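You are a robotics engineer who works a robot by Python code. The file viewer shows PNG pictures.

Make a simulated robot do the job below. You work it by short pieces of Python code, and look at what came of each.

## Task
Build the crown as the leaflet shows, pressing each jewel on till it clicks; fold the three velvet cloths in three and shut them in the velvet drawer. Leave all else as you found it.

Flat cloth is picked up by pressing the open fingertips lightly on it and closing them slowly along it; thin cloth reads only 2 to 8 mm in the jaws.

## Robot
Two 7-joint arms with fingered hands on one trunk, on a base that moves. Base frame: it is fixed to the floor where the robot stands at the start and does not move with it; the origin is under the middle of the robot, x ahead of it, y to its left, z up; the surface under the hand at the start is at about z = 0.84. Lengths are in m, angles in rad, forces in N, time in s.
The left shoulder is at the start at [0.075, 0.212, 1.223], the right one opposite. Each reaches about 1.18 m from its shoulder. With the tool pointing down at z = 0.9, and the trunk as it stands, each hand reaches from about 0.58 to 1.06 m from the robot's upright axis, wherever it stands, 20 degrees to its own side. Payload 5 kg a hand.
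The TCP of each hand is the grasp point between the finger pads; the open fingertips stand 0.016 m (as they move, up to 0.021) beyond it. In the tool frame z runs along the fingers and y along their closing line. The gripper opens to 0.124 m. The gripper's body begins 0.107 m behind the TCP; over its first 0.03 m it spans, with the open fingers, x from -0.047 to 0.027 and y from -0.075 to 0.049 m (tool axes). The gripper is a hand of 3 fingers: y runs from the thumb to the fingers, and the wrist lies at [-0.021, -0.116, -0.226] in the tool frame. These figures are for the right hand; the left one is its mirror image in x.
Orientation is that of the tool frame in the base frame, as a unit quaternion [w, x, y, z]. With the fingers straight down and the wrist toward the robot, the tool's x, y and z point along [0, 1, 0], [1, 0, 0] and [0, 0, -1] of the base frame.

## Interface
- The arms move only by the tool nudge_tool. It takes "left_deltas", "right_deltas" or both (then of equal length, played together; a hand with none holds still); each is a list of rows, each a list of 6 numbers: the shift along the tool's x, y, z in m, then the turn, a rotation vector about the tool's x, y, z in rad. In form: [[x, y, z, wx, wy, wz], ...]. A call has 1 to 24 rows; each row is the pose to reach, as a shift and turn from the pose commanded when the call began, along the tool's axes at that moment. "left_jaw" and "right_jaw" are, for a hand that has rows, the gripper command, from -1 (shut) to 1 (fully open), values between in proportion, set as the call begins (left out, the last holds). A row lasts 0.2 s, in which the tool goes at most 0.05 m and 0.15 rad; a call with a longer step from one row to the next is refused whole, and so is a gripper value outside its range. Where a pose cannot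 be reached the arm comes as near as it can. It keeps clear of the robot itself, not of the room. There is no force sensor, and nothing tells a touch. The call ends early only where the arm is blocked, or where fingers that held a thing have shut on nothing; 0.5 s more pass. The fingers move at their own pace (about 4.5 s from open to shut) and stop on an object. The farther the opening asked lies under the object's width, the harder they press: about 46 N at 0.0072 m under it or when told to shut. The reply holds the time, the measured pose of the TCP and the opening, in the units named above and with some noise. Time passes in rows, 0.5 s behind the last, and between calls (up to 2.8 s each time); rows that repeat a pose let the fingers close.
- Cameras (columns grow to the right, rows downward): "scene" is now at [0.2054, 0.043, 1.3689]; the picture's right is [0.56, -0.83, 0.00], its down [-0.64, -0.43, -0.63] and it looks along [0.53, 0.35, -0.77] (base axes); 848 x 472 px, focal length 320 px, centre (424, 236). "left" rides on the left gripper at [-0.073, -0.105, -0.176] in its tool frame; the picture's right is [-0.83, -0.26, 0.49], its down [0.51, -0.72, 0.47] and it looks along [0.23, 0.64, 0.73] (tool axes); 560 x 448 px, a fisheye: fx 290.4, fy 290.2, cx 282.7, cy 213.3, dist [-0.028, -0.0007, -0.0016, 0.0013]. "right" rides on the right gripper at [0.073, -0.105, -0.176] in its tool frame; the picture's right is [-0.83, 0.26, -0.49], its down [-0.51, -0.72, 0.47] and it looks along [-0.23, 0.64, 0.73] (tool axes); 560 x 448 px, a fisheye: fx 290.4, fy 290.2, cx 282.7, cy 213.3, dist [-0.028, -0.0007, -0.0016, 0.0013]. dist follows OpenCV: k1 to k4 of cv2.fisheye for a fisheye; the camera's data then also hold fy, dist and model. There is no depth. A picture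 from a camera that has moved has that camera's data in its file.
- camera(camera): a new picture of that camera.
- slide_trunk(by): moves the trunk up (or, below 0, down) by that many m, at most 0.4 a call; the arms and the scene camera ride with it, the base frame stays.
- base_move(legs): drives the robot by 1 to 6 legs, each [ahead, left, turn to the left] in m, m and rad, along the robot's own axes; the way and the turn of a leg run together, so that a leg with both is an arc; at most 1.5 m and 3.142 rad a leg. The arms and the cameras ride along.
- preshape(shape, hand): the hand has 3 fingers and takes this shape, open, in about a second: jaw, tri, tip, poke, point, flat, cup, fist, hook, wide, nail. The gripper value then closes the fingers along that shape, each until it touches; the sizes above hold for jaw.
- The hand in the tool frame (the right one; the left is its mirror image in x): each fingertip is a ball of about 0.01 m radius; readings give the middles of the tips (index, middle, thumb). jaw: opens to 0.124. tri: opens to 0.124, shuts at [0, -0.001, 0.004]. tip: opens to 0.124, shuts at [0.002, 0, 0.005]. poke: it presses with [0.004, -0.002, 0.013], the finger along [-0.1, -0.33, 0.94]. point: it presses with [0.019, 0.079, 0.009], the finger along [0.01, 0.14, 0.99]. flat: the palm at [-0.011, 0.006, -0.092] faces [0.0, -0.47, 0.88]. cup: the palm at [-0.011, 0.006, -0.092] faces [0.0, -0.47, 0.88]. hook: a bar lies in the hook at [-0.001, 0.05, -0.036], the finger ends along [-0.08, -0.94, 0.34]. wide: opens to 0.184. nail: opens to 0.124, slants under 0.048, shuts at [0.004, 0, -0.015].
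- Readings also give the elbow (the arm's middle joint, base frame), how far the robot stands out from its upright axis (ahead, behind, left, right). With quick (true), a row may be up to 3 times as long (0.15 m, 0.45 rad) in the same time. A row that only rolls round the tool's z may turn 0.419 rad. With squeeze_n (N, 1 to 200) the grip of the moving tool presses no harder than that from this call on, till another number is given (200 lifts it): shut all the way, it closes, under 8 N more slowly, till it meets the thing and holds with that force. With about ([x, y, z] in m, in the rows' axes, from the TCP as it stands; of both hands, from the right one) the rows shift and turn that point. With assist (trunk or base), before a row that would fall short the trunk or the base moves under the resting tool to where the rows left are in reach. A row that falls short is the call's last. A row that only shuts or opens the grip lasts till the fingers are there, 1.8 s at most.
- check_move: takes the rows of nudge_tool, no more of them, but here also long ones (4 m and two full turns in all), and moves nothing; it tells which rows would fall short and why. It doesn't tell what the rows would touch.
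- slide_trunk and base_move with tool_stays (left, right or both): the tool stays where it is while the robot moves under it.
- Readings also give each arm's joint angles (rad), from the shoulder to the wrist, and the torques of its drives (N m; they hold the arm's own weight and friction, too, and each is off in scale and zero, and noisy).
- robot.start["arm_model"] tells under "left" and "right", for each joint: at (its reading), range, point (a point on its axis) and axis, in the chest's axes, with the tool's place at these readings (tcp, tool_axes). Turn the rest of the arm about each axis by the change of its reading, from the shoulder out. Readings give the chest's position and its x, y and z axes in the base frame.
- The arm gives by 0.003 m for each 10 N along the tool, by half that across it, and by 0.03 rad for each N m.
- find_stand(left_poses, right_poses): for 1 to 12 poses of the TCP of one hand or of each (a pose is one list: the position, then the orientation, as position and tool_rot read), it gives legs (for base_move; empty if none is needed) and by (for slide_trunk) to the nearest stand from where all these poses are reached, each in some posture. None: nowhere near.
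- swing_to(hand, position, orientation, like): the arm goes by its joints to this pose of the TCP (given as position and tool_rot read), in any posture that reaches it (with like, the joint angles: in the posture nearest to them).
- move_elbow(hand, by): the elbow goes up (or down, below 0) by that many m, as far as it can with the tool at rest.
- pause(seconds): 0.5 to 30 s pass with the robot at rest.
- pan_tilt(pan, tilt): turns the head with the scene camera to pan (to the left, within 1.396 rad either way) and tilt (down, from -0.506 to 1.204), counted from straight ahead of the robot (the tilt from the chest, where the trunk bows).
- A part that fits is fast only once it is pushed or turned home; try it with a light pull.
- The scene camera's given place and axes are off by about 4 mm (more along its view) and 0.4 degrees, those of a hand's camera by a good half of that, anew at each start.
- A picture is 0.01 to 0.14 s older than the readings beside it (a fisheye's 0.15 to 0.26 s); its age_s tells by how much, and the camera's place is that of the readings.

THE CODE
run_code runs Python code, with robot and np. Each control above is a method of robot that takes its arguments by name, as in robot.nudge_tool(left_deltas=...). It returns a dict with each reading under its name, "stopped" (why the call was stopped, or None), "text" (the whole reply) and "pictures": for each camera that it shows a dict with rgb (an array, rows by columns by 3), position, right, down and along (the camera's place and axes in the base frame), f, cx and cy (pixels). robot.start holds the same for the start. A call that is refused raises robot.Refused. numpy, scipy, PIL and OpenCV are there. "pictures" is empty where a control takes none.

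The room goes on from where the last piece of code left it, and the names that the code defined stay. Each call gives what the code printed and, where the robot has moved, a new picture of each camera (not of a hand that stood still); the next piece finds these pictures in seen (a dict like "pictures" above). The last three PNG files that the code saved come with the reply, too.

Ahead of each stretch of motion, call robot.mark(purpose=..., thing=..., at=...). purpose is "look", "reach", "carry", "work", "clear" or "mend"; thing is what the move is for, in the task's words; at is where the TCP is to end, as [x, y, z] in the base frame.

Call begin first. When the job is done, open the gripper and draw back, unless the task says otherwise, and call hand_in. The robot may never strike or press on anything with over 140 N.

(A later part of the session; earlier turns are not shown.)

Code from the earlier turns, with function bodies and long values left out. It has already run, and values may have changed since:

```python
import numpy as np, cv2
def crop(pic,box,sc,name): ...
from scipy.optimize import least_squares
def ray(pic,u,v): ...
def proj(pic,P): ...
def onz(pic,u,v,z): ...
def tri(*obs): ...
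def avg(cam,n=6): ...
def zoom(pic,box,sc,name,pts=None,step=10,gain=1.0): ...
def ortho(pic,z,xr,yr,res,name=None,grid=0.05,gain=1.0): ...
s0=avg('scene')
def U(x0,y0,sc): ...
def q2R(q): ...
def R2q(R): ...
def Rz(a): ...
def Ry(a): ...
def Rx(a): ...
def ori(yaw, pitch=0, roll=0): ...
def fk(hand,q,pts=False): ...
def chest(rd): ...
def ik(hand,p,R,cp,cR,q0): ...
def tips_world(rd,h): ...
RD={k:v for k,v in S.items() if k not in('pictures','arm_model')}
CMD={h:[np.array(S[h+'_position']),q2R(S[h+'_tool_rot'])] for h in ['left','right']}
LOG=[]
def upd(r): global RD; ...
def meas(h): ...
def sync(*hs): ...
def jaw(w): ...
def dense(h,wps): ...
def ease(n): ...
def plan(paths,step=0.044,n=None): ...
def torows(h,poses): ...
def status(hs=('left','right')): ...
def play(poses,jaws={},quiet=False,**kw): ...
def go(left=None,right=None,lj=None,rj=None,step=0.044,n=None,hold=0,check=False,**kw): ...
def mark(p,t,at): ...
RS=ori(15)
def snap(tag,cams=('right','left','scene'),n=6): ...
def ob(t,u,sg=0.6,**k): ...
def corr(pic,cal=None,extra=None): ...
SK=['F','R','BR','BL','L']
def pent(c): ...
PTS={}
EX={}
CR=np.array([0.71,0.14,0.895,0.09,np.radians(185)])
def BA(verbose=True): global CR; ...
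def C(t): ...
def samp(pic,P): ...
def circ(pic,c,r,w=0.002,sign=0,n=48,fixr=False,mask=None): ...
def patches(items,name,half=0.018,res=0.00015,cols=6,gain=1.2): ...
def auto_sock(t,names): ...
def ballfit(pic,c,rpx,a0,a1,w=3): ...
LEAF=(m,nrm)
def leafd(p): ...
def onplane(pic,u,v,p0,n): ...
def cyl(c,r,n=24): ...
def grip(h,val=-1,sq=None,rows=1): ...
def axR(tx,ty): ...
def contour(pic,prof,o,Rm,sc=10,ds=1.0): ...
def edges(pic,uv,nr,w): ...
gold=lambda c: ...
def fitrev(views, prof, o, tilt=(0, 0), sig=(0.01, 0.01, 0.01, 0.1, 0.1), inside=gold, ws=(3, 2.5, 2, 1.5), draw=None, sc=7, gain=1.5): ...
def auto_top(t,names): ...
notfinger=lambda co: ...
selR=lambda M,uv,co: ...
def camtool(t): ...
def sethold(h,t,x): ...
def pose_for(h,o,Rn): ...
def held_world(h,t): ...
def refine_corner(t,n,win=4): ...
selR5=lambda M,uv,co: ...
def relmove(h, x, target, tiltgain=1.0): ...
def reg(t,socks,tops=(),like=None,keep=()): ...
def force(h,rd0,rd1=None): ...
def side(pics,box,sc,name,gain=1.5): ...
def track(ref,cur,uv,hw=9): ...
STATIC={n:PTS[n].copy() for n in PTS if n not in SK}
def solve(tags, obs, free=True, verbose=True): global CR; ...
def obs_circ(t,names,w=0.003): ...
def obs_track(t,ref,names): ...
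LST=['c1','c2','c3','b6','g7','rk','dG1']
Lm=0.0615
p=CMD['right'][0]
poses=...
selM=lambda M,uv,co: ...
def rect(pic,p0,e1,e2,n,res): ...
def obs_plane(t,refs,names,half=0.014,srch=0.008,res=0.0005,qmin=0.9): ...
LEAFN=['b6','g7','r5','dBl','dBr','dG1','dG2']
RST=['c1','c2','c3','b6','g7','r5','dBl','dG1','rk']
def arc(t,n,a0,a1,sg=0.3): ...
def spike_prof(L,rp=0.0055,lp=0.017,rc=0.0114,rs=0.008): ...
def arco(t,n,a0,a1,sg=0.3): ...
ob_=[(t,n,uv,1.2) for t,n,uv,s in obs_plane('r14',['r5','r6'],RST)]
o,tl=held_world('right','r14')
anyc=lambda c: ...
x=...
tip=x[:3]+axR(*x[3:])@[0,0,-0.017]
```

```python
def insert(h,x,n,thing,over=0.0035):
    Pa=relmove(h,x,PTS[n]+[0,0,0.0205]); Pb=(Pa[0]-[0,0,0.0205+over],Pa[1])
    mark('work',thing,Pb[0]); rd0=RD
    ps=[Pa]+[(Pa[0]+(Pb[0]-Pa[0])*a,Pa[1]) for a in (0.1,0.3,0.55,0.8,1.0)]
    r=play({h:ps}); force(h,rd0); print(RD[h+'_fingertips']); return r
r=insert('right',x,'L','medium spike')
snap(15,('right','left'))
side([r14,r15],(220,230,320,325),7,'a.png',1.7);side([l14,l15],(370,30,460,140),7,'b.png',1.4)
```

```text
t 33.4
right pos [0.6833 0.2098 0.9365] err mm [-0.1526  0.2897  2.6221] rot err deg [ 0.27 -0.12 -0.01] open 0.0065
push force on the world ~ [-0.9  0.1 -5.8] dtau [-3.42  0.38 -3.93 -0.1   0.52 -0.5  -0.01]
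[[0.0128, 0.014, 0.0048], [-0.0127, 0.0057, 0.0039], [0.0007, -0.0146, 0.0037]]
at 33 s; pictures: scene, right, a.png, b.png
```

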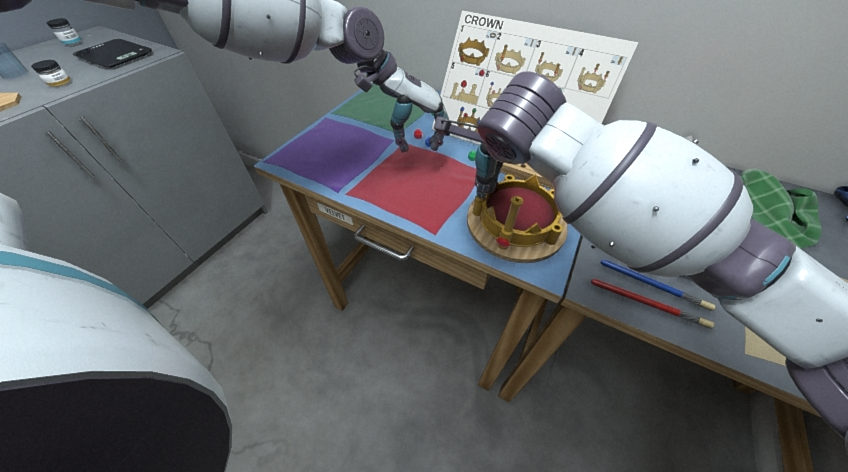

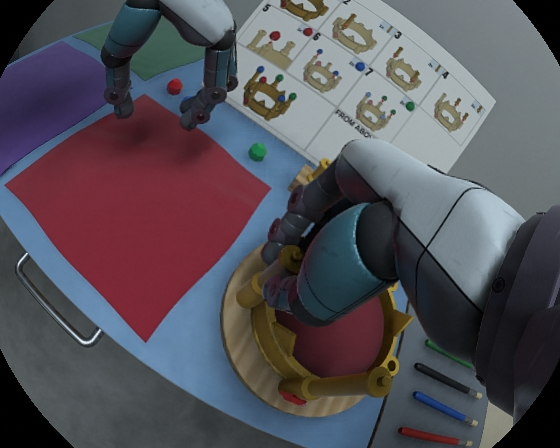

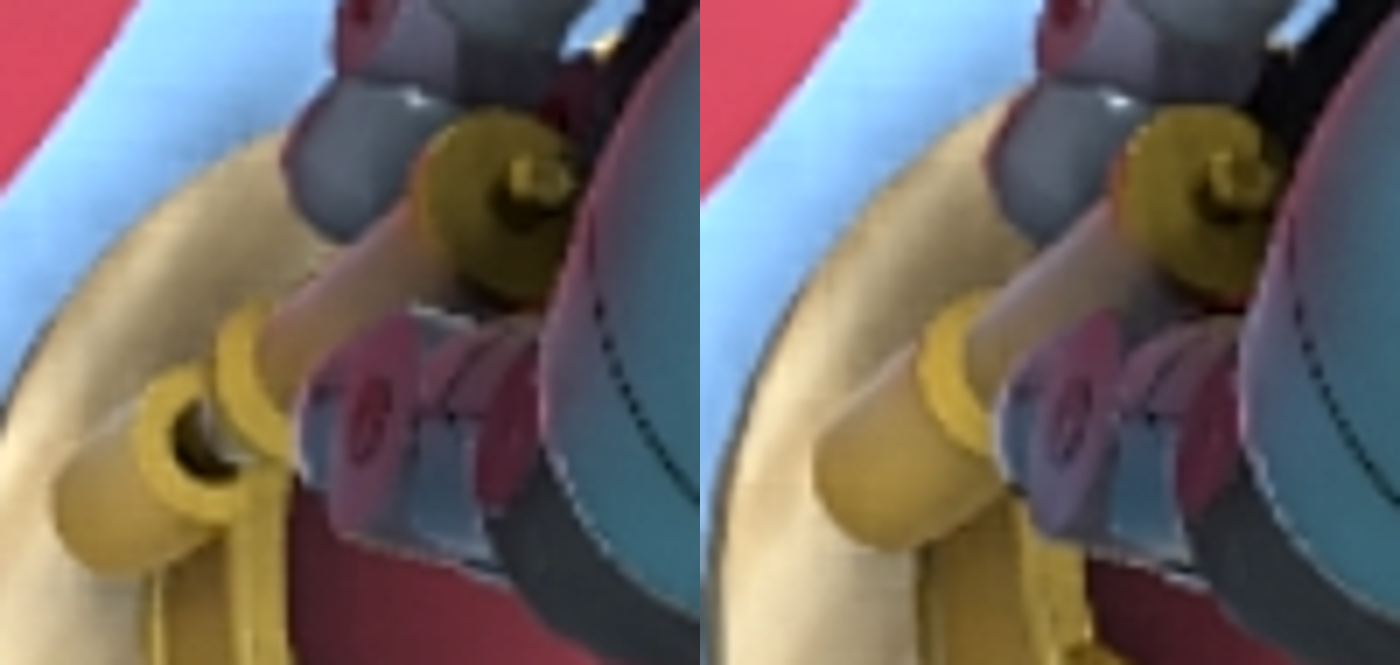

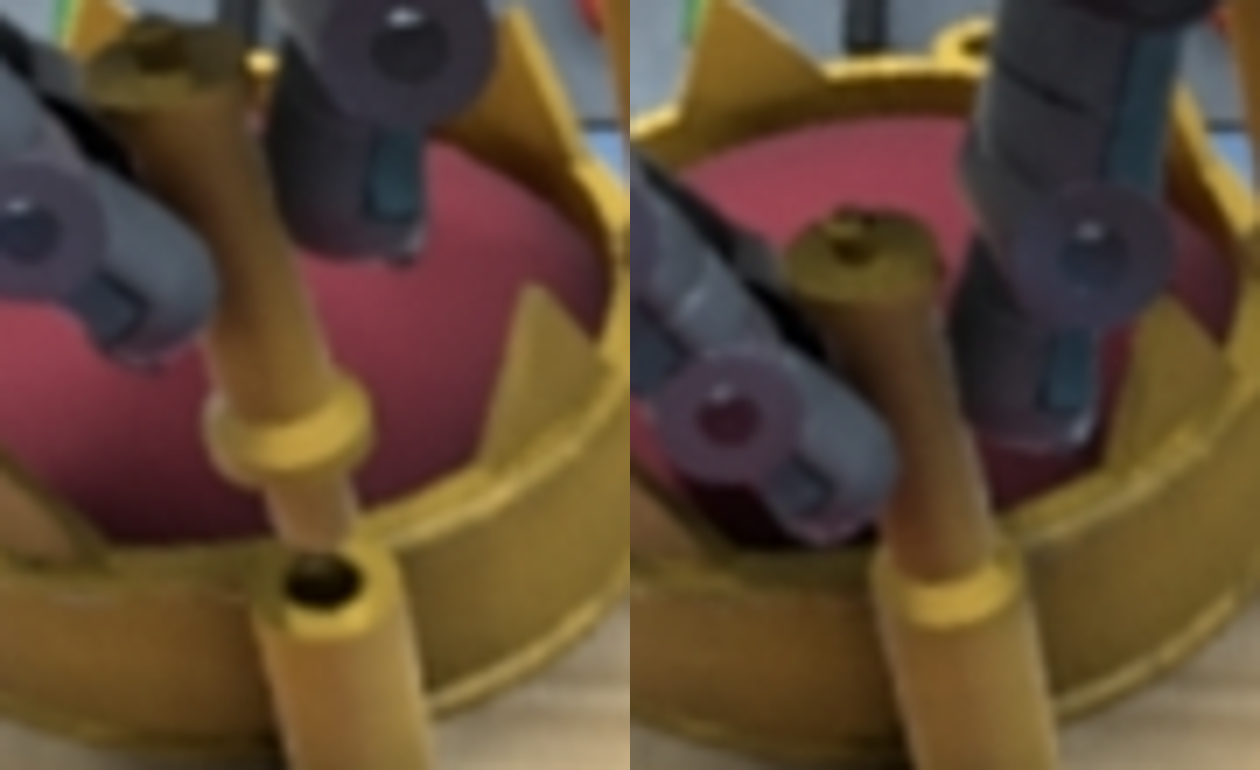

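```python
rd0=LOG[-2]; p,R=CMD['right']
r=play({'right':[(p,R)]+[(p-[0,0,d],R) for d in (0.003,0.007,0.011,0.013)]},{'right':-1},squeeze_n=46)
force('right',rd0);print(RD['right_fingertips'])
snap(16,('right','left'))
side([r15,r16],(220,230,320,325),7,'a.png',1.7);side([l15,l16],(370,30,460,140),7,'b.png',1.4)
```

```text
t 34.9
right pos [0.6806 0.2098 0.9321] err mm [-2.8526  0.2897 11.2221] rot err deg [ 0.94 -0.2   0.07] open 0.0
push force on the world ~ [  6.3   1.3 -21.9] dtau [-10.5    4.04 -11.04  -6.15   0.34  -1.52  -0.37]
[[0.015, 0.0075, 0.0036], [-0.0142, -0.0029, -0.0002], [0.0032, -0.0035, 0.0009]]
at 35 s; pictures: scene, right, a.png, b.png
```

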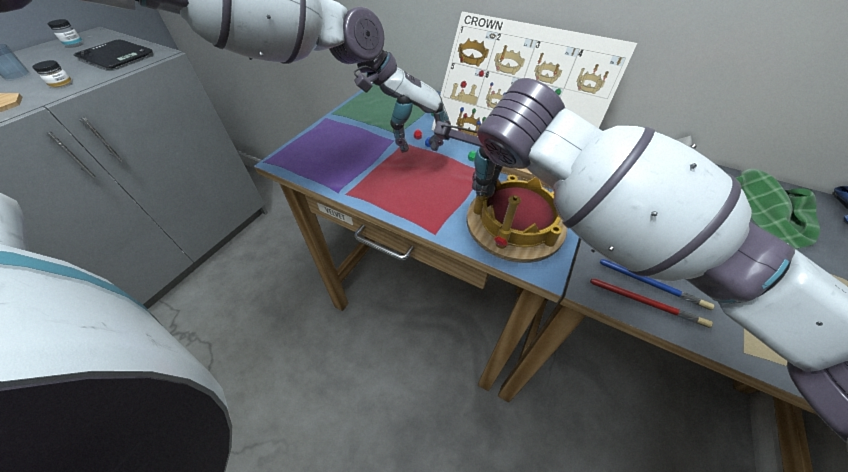

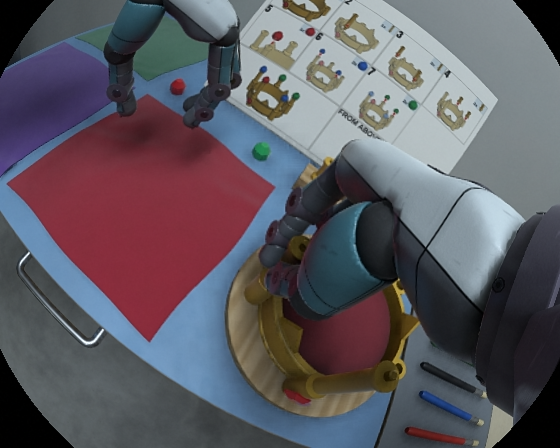

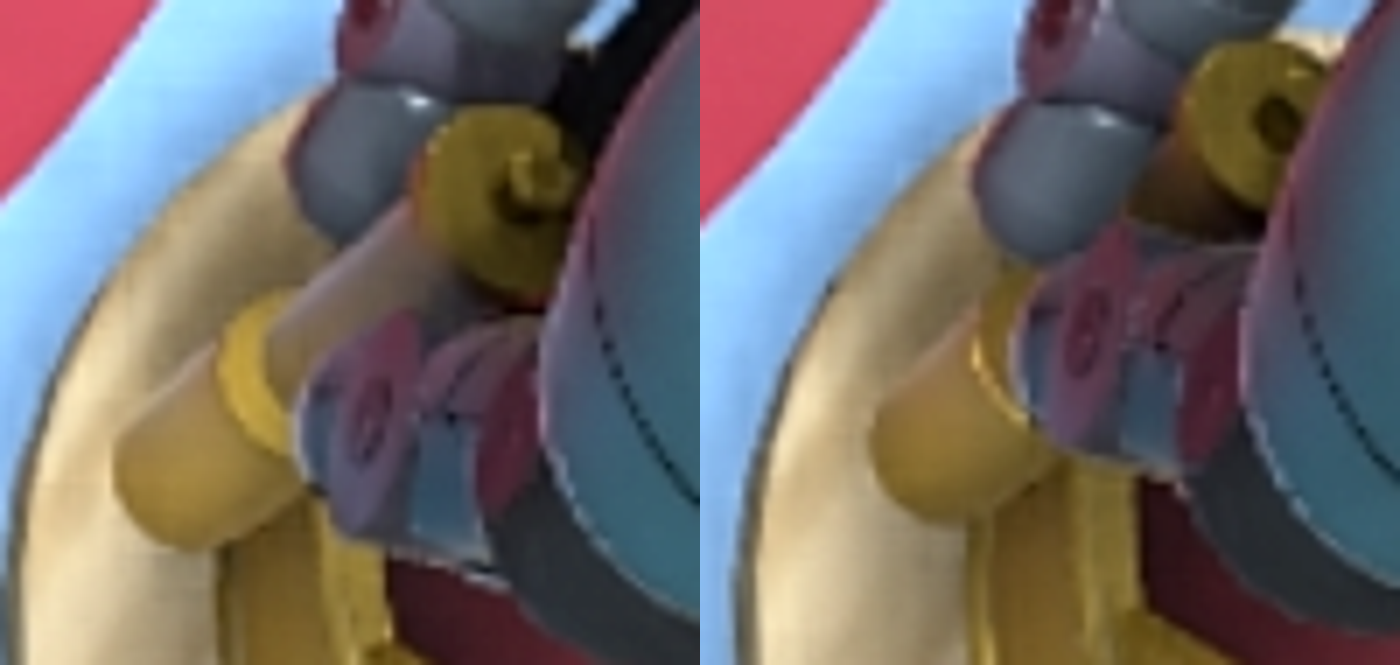

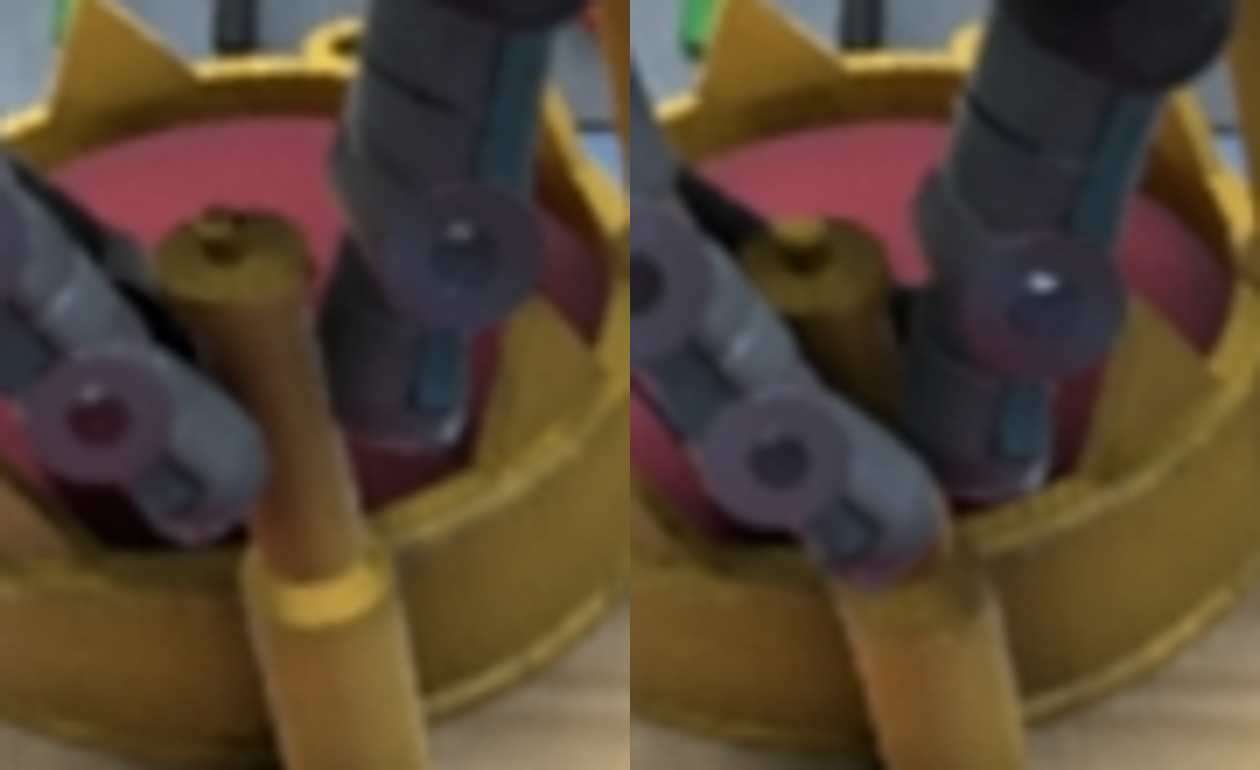

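```python
p,R=CMD['right']; p1=p.copy(); p1[2]=0.934
mark('clear','medium spike',p1+[0,0,0.06])
r=play({'right':[(p+[0,0,0.007],R),(p1,R),(p1,R),(p1+[0,0,0.001],R),(p1+[0,0,0.002],R),(p1+[0,0,0.004],R),(p1+[0,0,0.008],R)]},{'right':jaw(0.036)},squeeze_n=10)
OFF=np.array([0.003,0.002,0])
g=PTS['t5']-RS@OFF+[0,0,-0.016]
mark('reach','medium spike',g)
r=go(right=[(p1+[0.002,0,0.05],R),([0.78,0.13,1.0],RS),([g[0]-0.008,g[1]+0.006,0.975],RS),([g[0],g[1],0.94],RS),(g,RS)])
snap(17)
T=tips_world(RD,'right')
zoom(r17,(190,180,350,360),6.5,'a.png',pts=proj(corr(r17),np.r_[T,cyl(PTS['t5'],0.0105)]),gain=1.6)
zoom(l17,(230,0,510,170),5,'b.png',pts=proj(corr(l17,None,EX['l13']),np.r_[T,[PTS[n] for n in SK]]),gain=1.3)
```

```text
t 36.7
right pos [0.683  0.2076 0.9415] err mm [-0.4526 -1.9103 -0.5   ] rot err deg [-0.21  0.39 -0.24] open 0.0467
t 39.2
right pos [0.8936 0.0497 0.9122] err mm [0.2039 0.2454 0.2561] rot err deg [ 0.09 -0.07  0.11] open 0.0372
at 40 s; pictures: scene, right, a.png, b.png
```

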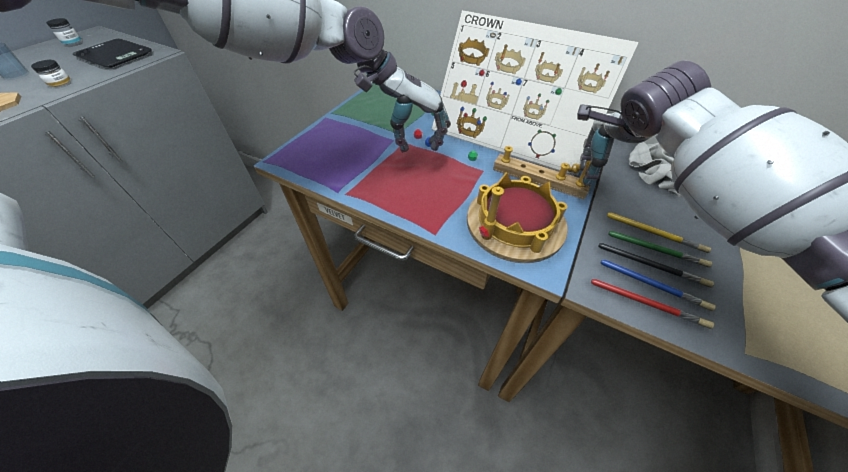

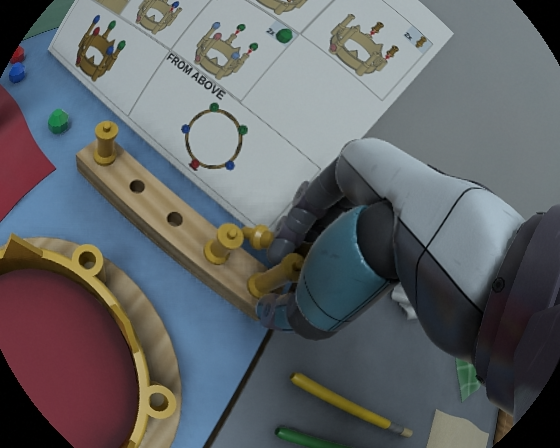

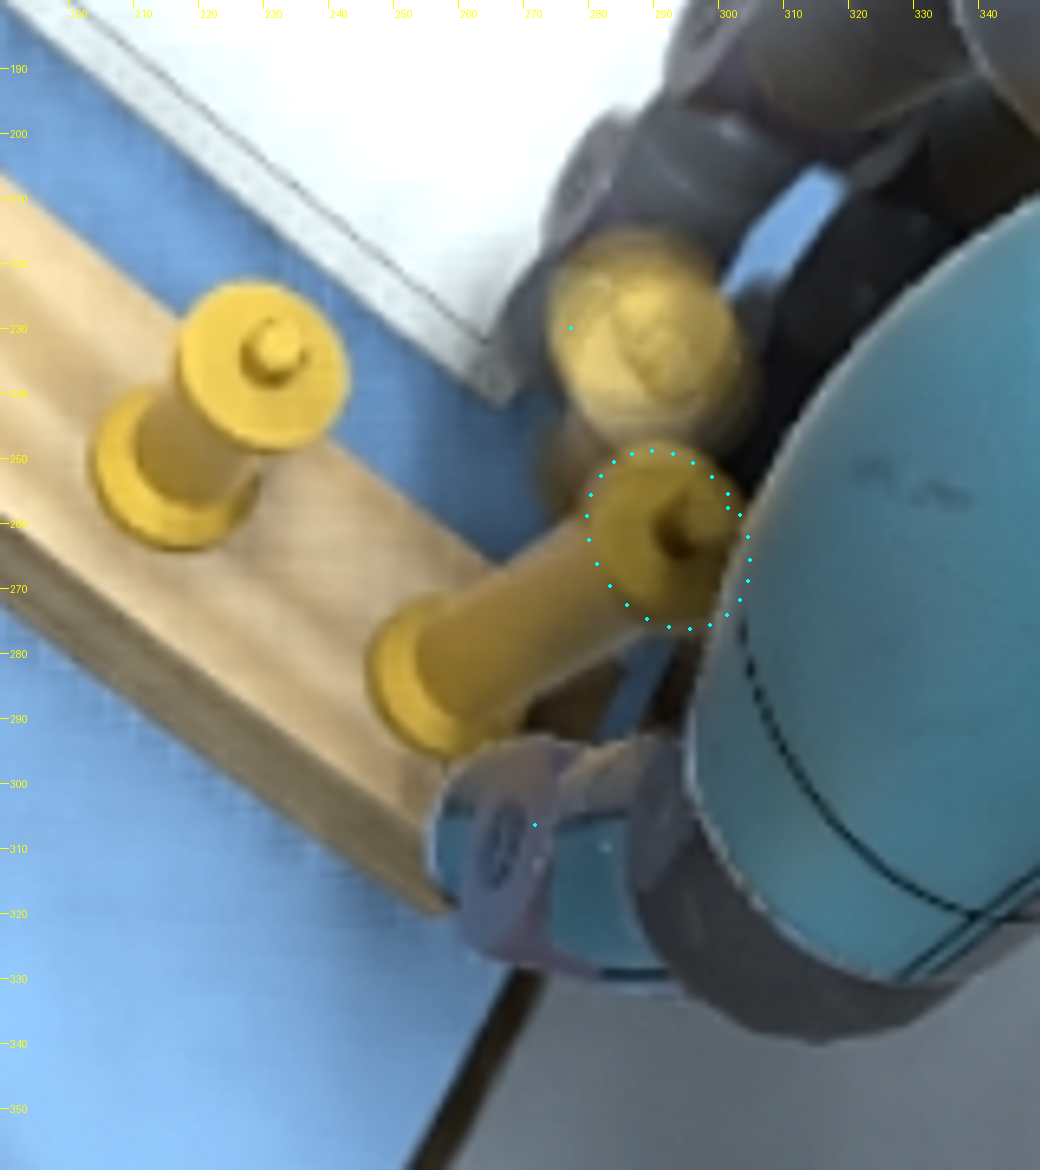

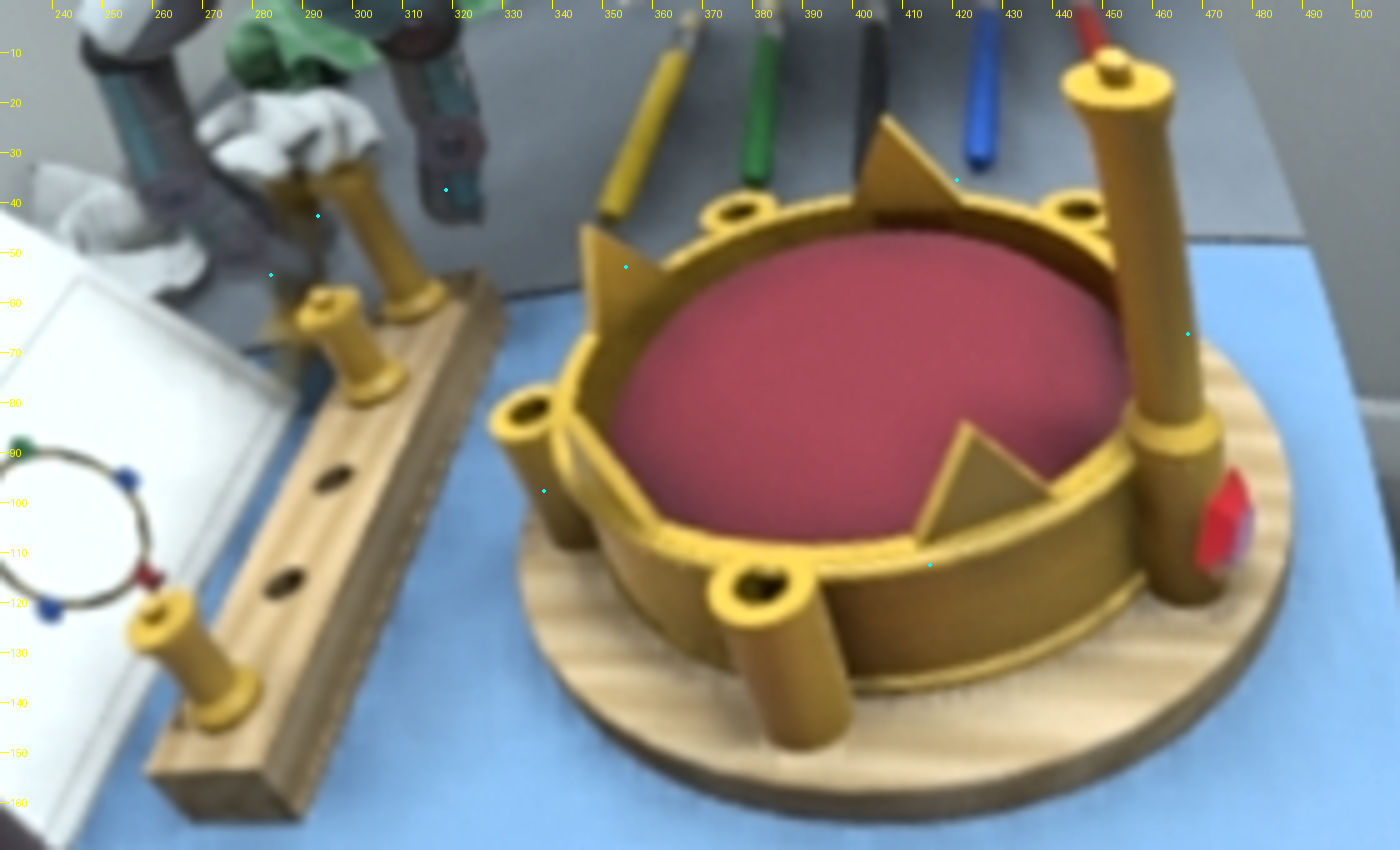

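```python
snap(18)
zoom(r18,(170,160,350,340),6.5,'a.png',gain=1.6)
zoom(l18,(230,0,370,130),8,'b.png',gain=1.3)
zoom(s18,(530,110,650,220),9,'c.png',gain=1.3)
print(RD['right_fingertips'],RD['t'])
```

```text
[[0.0146, 0.0371, 0.0062], [-0.0114, 0.0217, 0.0019], [0.0003, -0.0281, 0.003]] 39.2
at 42 s; pictures: a.png, b.png, c.png
```

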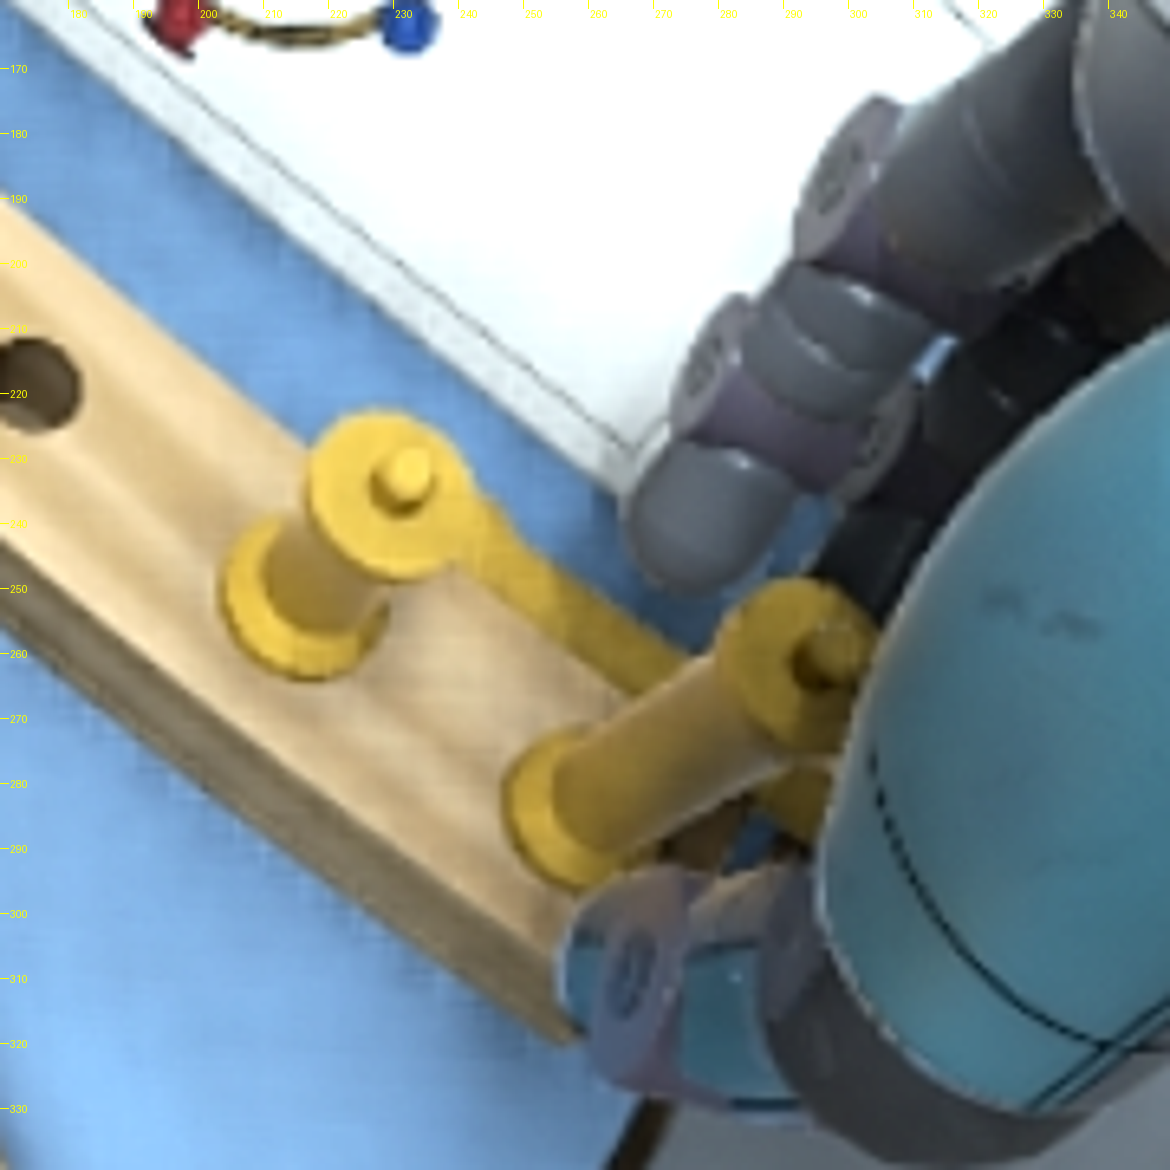

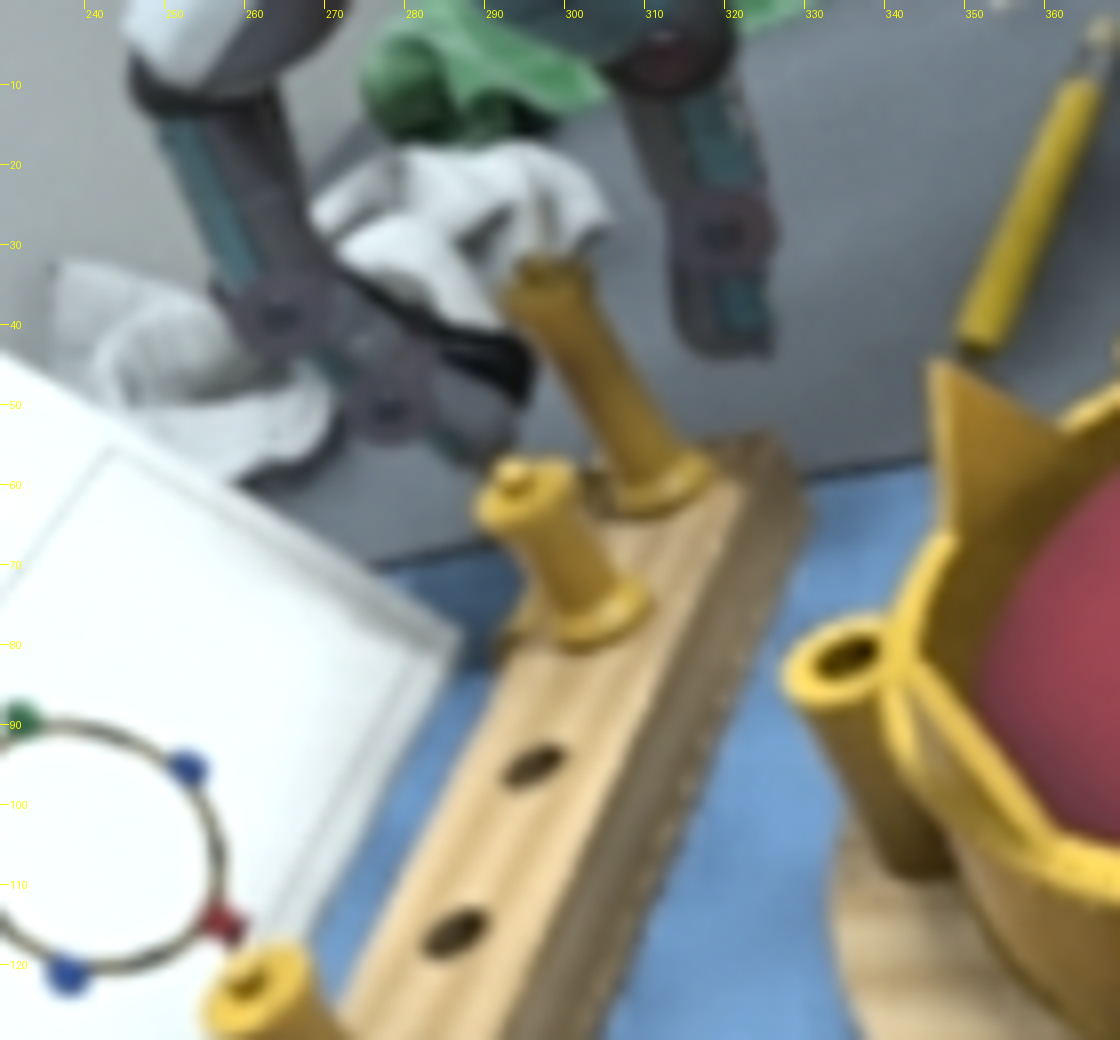

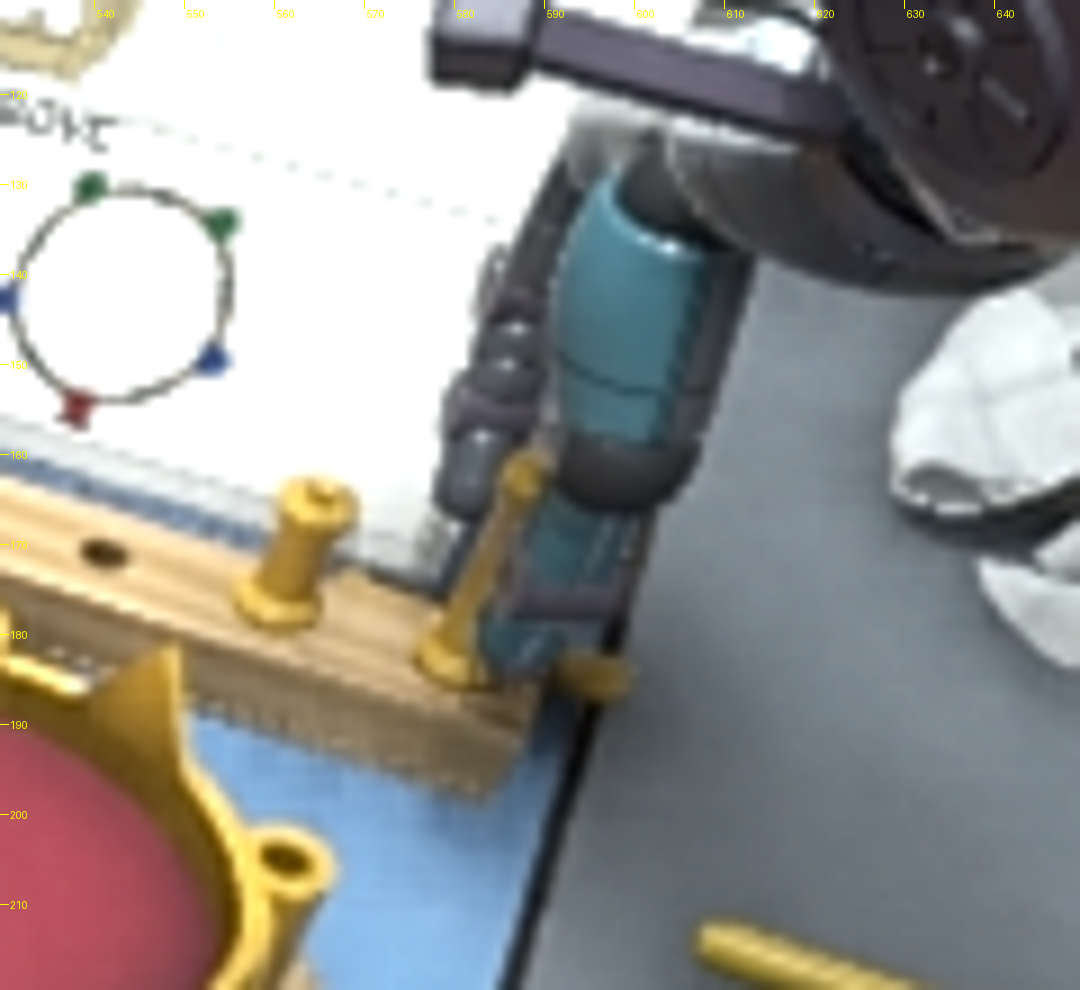

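```python
r=grip('right',-1,10)
snap(19,('right','left'))
EX['l19']=EX['l13'].copy();EX['r19']=np.zeros(6)
u17=U(230,0,5)
Pn={n:onz(C('l19'),*u17(*xy),CR[2]) for n,xy in dict(L=(762,586),BL=(529,408),BR=(739,211),R=(1077,210)).items()}
s=least_squares(lambda x:np.concatenate([pent([x[0],x[1],CR[2],CR[3],x[2]])[n]-Pn[n] for n in Pn]),[CR[0],CR[1],CR[4]-0.4]);CR[[0,1,4]]=s.x;PTS.update(pent(CR));print(np.degrees(CR[4]),CR)
solve(['r19','l19'],obs_circ('r19',['BL','BR','h2','h3','t1','t4'])+obs_circ('l19',['L','BL','BR','R'])+obs_track('l19','l1',LST))
x=fitrev([(C('r19'),lambda M,uv,co:(uv[:,0]<256)|((uv[:,1]<278-0.7*(uv[:,0]-262))&(uv[:,0]<290))|((uv[:,1]<255)&(uv[:,0]<303))),(C('l19'),lambda M,uv,co:(M[:,2]<0.025)|(M[:,2]>0.055))],spike_prof(Lm)[3:],STATIC['h5']+[0,0,0.001],tilt=(0,0),sig=(.001,.001,.001,.05,.05),draw='b.png')
sethold('right','r19',x);print({n:PTS[n] for n in SK})
```

```text
t 44.4
right pos [0.8936 0.0495 0.9123] err mm [0.2039 0.0454 0.3561] rot err deg [ 0.09 -0.07  0.11] open 0.0061
[[0.0136, 0.0126, 0.0054], [-0.0122, 0.0064, 0.0042], [-0.0006, -0.014, 0.0037]]
158.58891608509617 [0.7169 0.1357 0.8975 0.0864 2.7679]
crown moved [-0.68  0.18  0.04] ex {'r19': [-0.4, -0.4, -1.3, -2.2, 2.3, -0.4], 'l19': [1.3, -2.1, -0.8, 2.3, 3.6, 2.0]}
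res [('r19', 'h3', [-0.4, 0.6]), ('r19', 't4', [0.1, -0.5]), ('l19', 'c1', [-0.5, 0.4]), ('l19', 'c3', [0.2, 0.5]), ('l19', 'g7', [0.6, -0.6]), ('l19', 'rk', [-0.4, 0.3]), ('l19', 'dG1', [0.8, -0.1])]
fit o [0.8944 0.0513 0.8675] tilt deg [-0.87  0.01] sd mm/deg [0.2  0.12 0.31 0.16 0.24] n [76, 49] med 0.2523757940622766
held (array([0.0022, 0.0024, 0.0433]), array([ 0.0143,  0.0029, -0.9999]))
{'F': array([0.6358, 0.1674, 0.8975]), 'R': array([0.6614, 0.0691, 0.8975]), 'BR': array([0.7628, 0.0632, 0.8975]), 'BL': array([0.7997, 0.1577, 0.8975]), 'L': array([0.7213, 0.2221, 0.8975])}
at 44 s; pictures: scene, right, b.png
```

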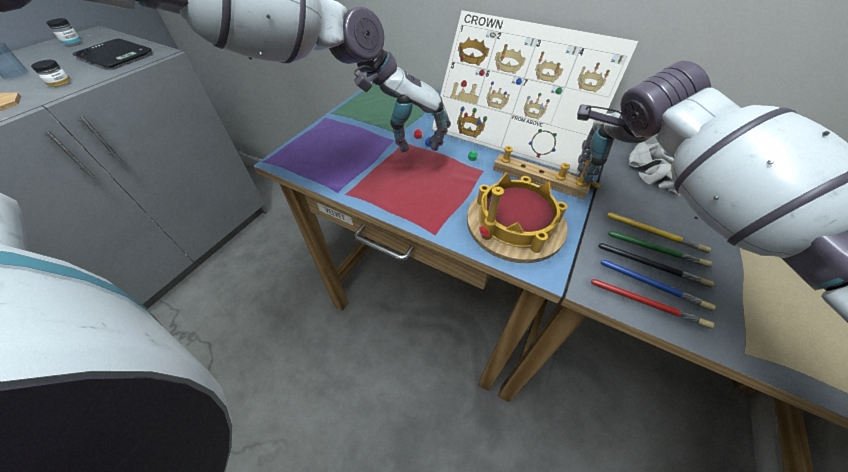

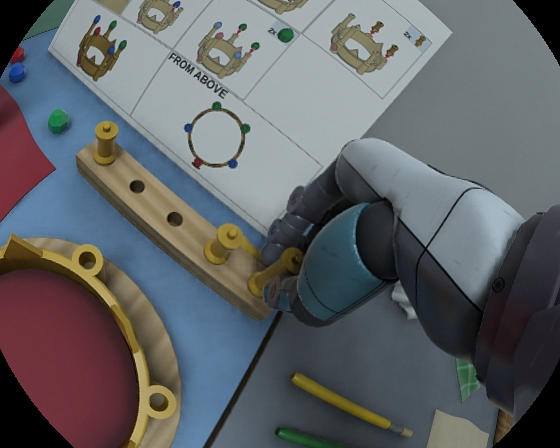

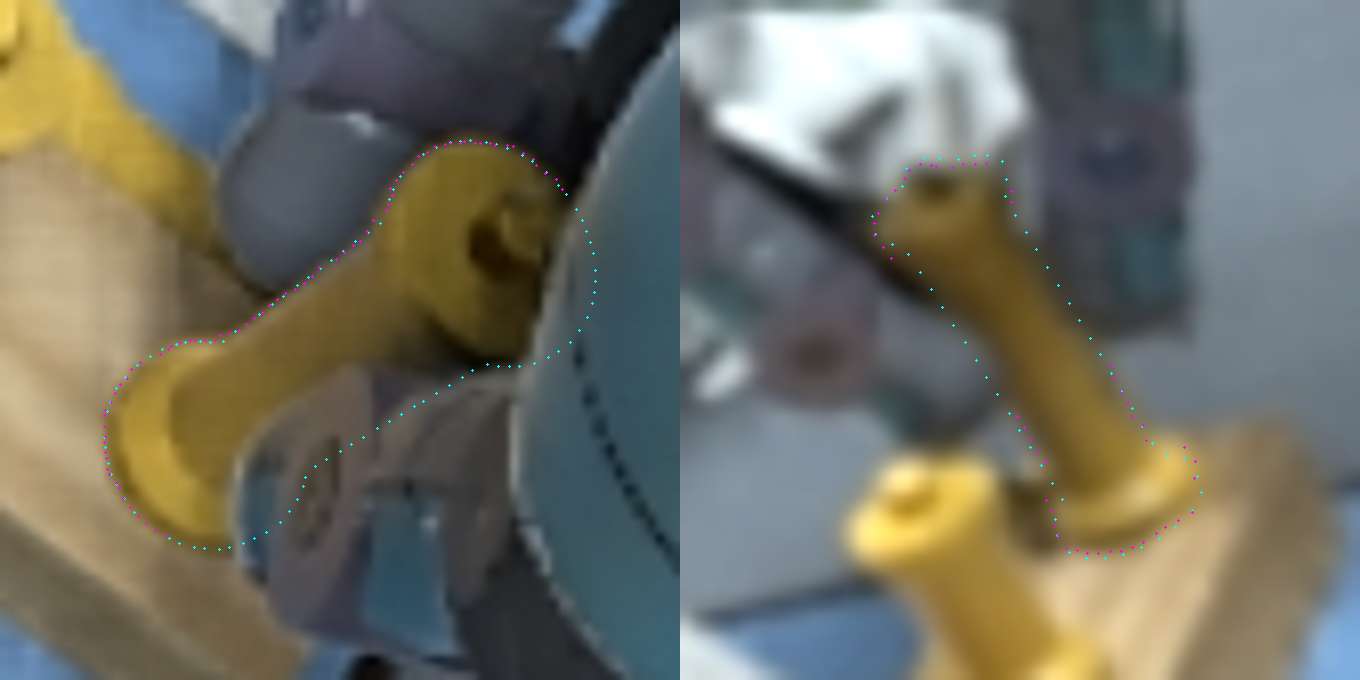

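```python
snap(19,('scene',))
side([s0,s17,s18,s19],(420,0,650,190),1.6,'a.png',1.0)
for a in (s12,s17,s18,s19):
    print([ (n,None if track(s1,a,uv)[0] is None else (track(s1,a,uv)[0]-uv).round(1).tolist()) for n,uv in [('TL',np.array([470,20.])),('BL',np.array([436,126.])),('crown',np.array([470,122.])),('cloth',np.array([483,170.])),('cloth2',np.array([435,233.]))]])
for a in (r17,r18,r19):
    print([ (n,None if track(r19,a,uv)[0] is None else (track(r19,a,uv)[0]-uv).round(1).tolist()) for n,uv in [('dot',np.array([216,105.])),('4',np.array([370,40.])),('crown',np.array([100,55.])),('hole',np.array([175,219.]))]])
side([r17,r18,r19],(150,80,300,260),3.1,'b.png',1.2)
```

```text
[('TL', [0.1, 0.8]), ('BL', [-0.1, 0.6]), ('crown', [0.1, 0.5]), ('cloth', [0.1, 0.4]), ('cloth2', [0.2, 0.2])]
[('TL', [0.1, 0.3]), ('BL', [-0.1, 0.3]), ('crown', [0.1, 0.2]), ('cloth', [0.1, 0.2]), ('cloth2', [0.1, 0.1])]
[('TL', [-0.2, 0.2]), ('BL', [-0.1, 0.3]), ('crown', [0.4, 0.1]), ('cloth', [0.1, 0.2]), ('cloth2', [0.1, 0.1])]
[('TL', [-0.2, 0.2]), ('BL', [-0.1, 0.3]), ('crown', [0.5, 0.1]), ('cloth', [0.1, 0.2]), ('cloth2', [0.1, 0.0])]
[('dot', [-2.4, 1.2]), ('4', [0.0, 1.0]), ('crown', [-1.1, 0.1]), ('hole', [0.1, 0.1])]
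[('dot', [-0.0, 0.0]), ('4', [-0.1, 0.0]), ('crown', [0.0, -0.0]), ('hole', [-0.0, -0.0])]
[('dot', [-0.0, 0.0]), ('4', [0.0, 0.0]), ('crown', [0.0, -0.0]), ('hole', [0.0, -0.0])]
at 44 s; pictures: a.png, b.png
```

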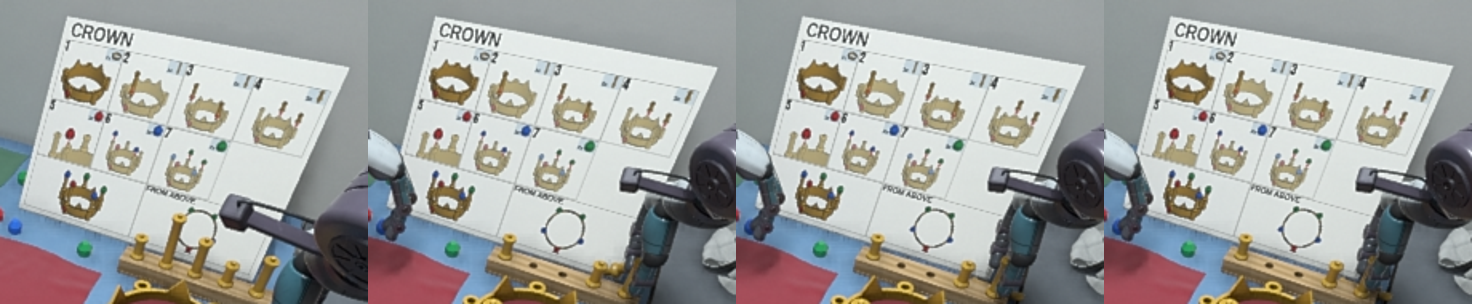

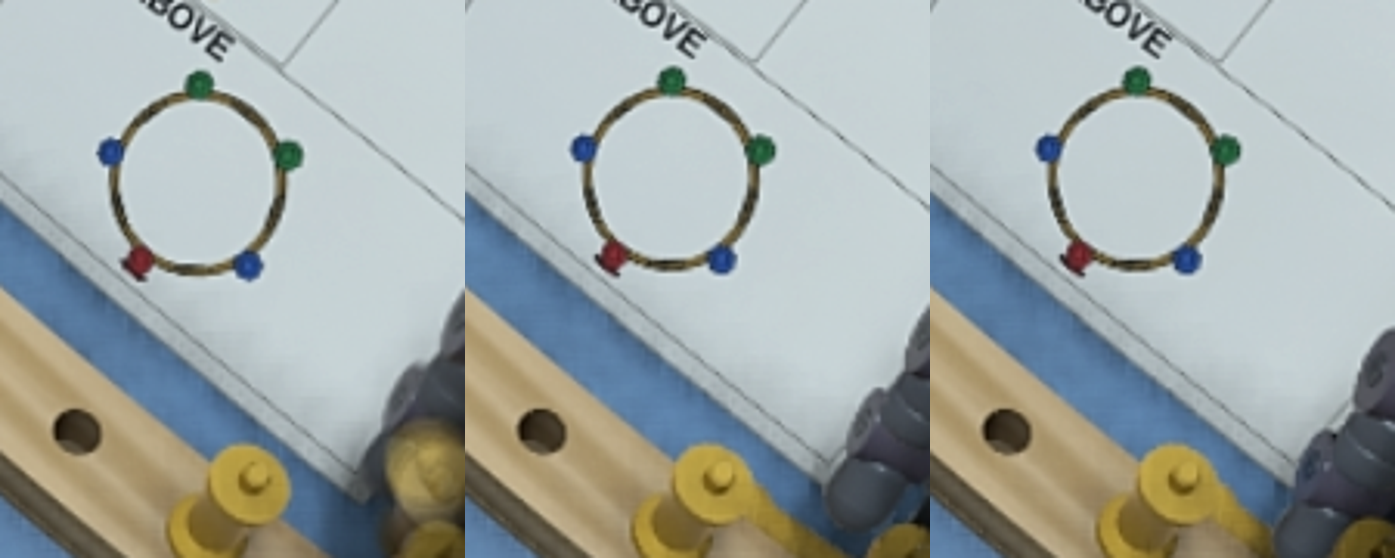

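```python
LST=['c1','c2','c3','rk']; RST=['c1','c2','c3','rk']
def carry_spike(n,thing,Rn=None,ztop=1.0,hover=0.025):
    Rn=RS if Rn is None else Rn
    P1=pose_for('right',PTS[n]+[0,0,hover],Rn); mark('carry',thing,P1[0])
    p,R=CMD['right']; d=P1[0]-p; d[2]=0; L=np.linalg.norm(d); d/=L
    z=lambda q,zz:np.r_[q[:2],zz]
    poses=plan({'right':[p+[0,0,0.025],z(p+d*0.006,p[2]+0.65*(ztop-p[2])),(z(p+d*0.33*L,ztop),P1[1]),(z(P1[0]-d*0.25*L,ztop),P1[1]),(z(P1[0]-d*0.004,P1[0][2]+0.45*(ztop-P1[0][2])),P1[1]),P1]},step=0.03)
    poses['right']=[(p+[0,0,0.006],R)]+poses['right']
    return play(poses)
r=carry_spike('L','medium spike')
snap(20,('right','left'))
EX['l20']=EX['l19'].copy();EX['r20']=EX['r14']*0.5
zoom(r20,(220,230,320,325),8,'a.png',pts=proj(C('r20'),cyl(PTS['L'],0.0063)),gain=1.7)
zoom(l20,(330,30,420,130),8,'c.png',pts=proj(C('l20'),cyl(PTS['L'],0.0063)),gain=1.4)
```

```text
t 47.6
right pos [0.7195 0.2191 0.9659] err mm [-0.0799  0.3238  0.1235] rot err deg [0.11 0.24 0.12] open 0.0027
at 48 s; pictures: scene, right, a.png, c.png
```

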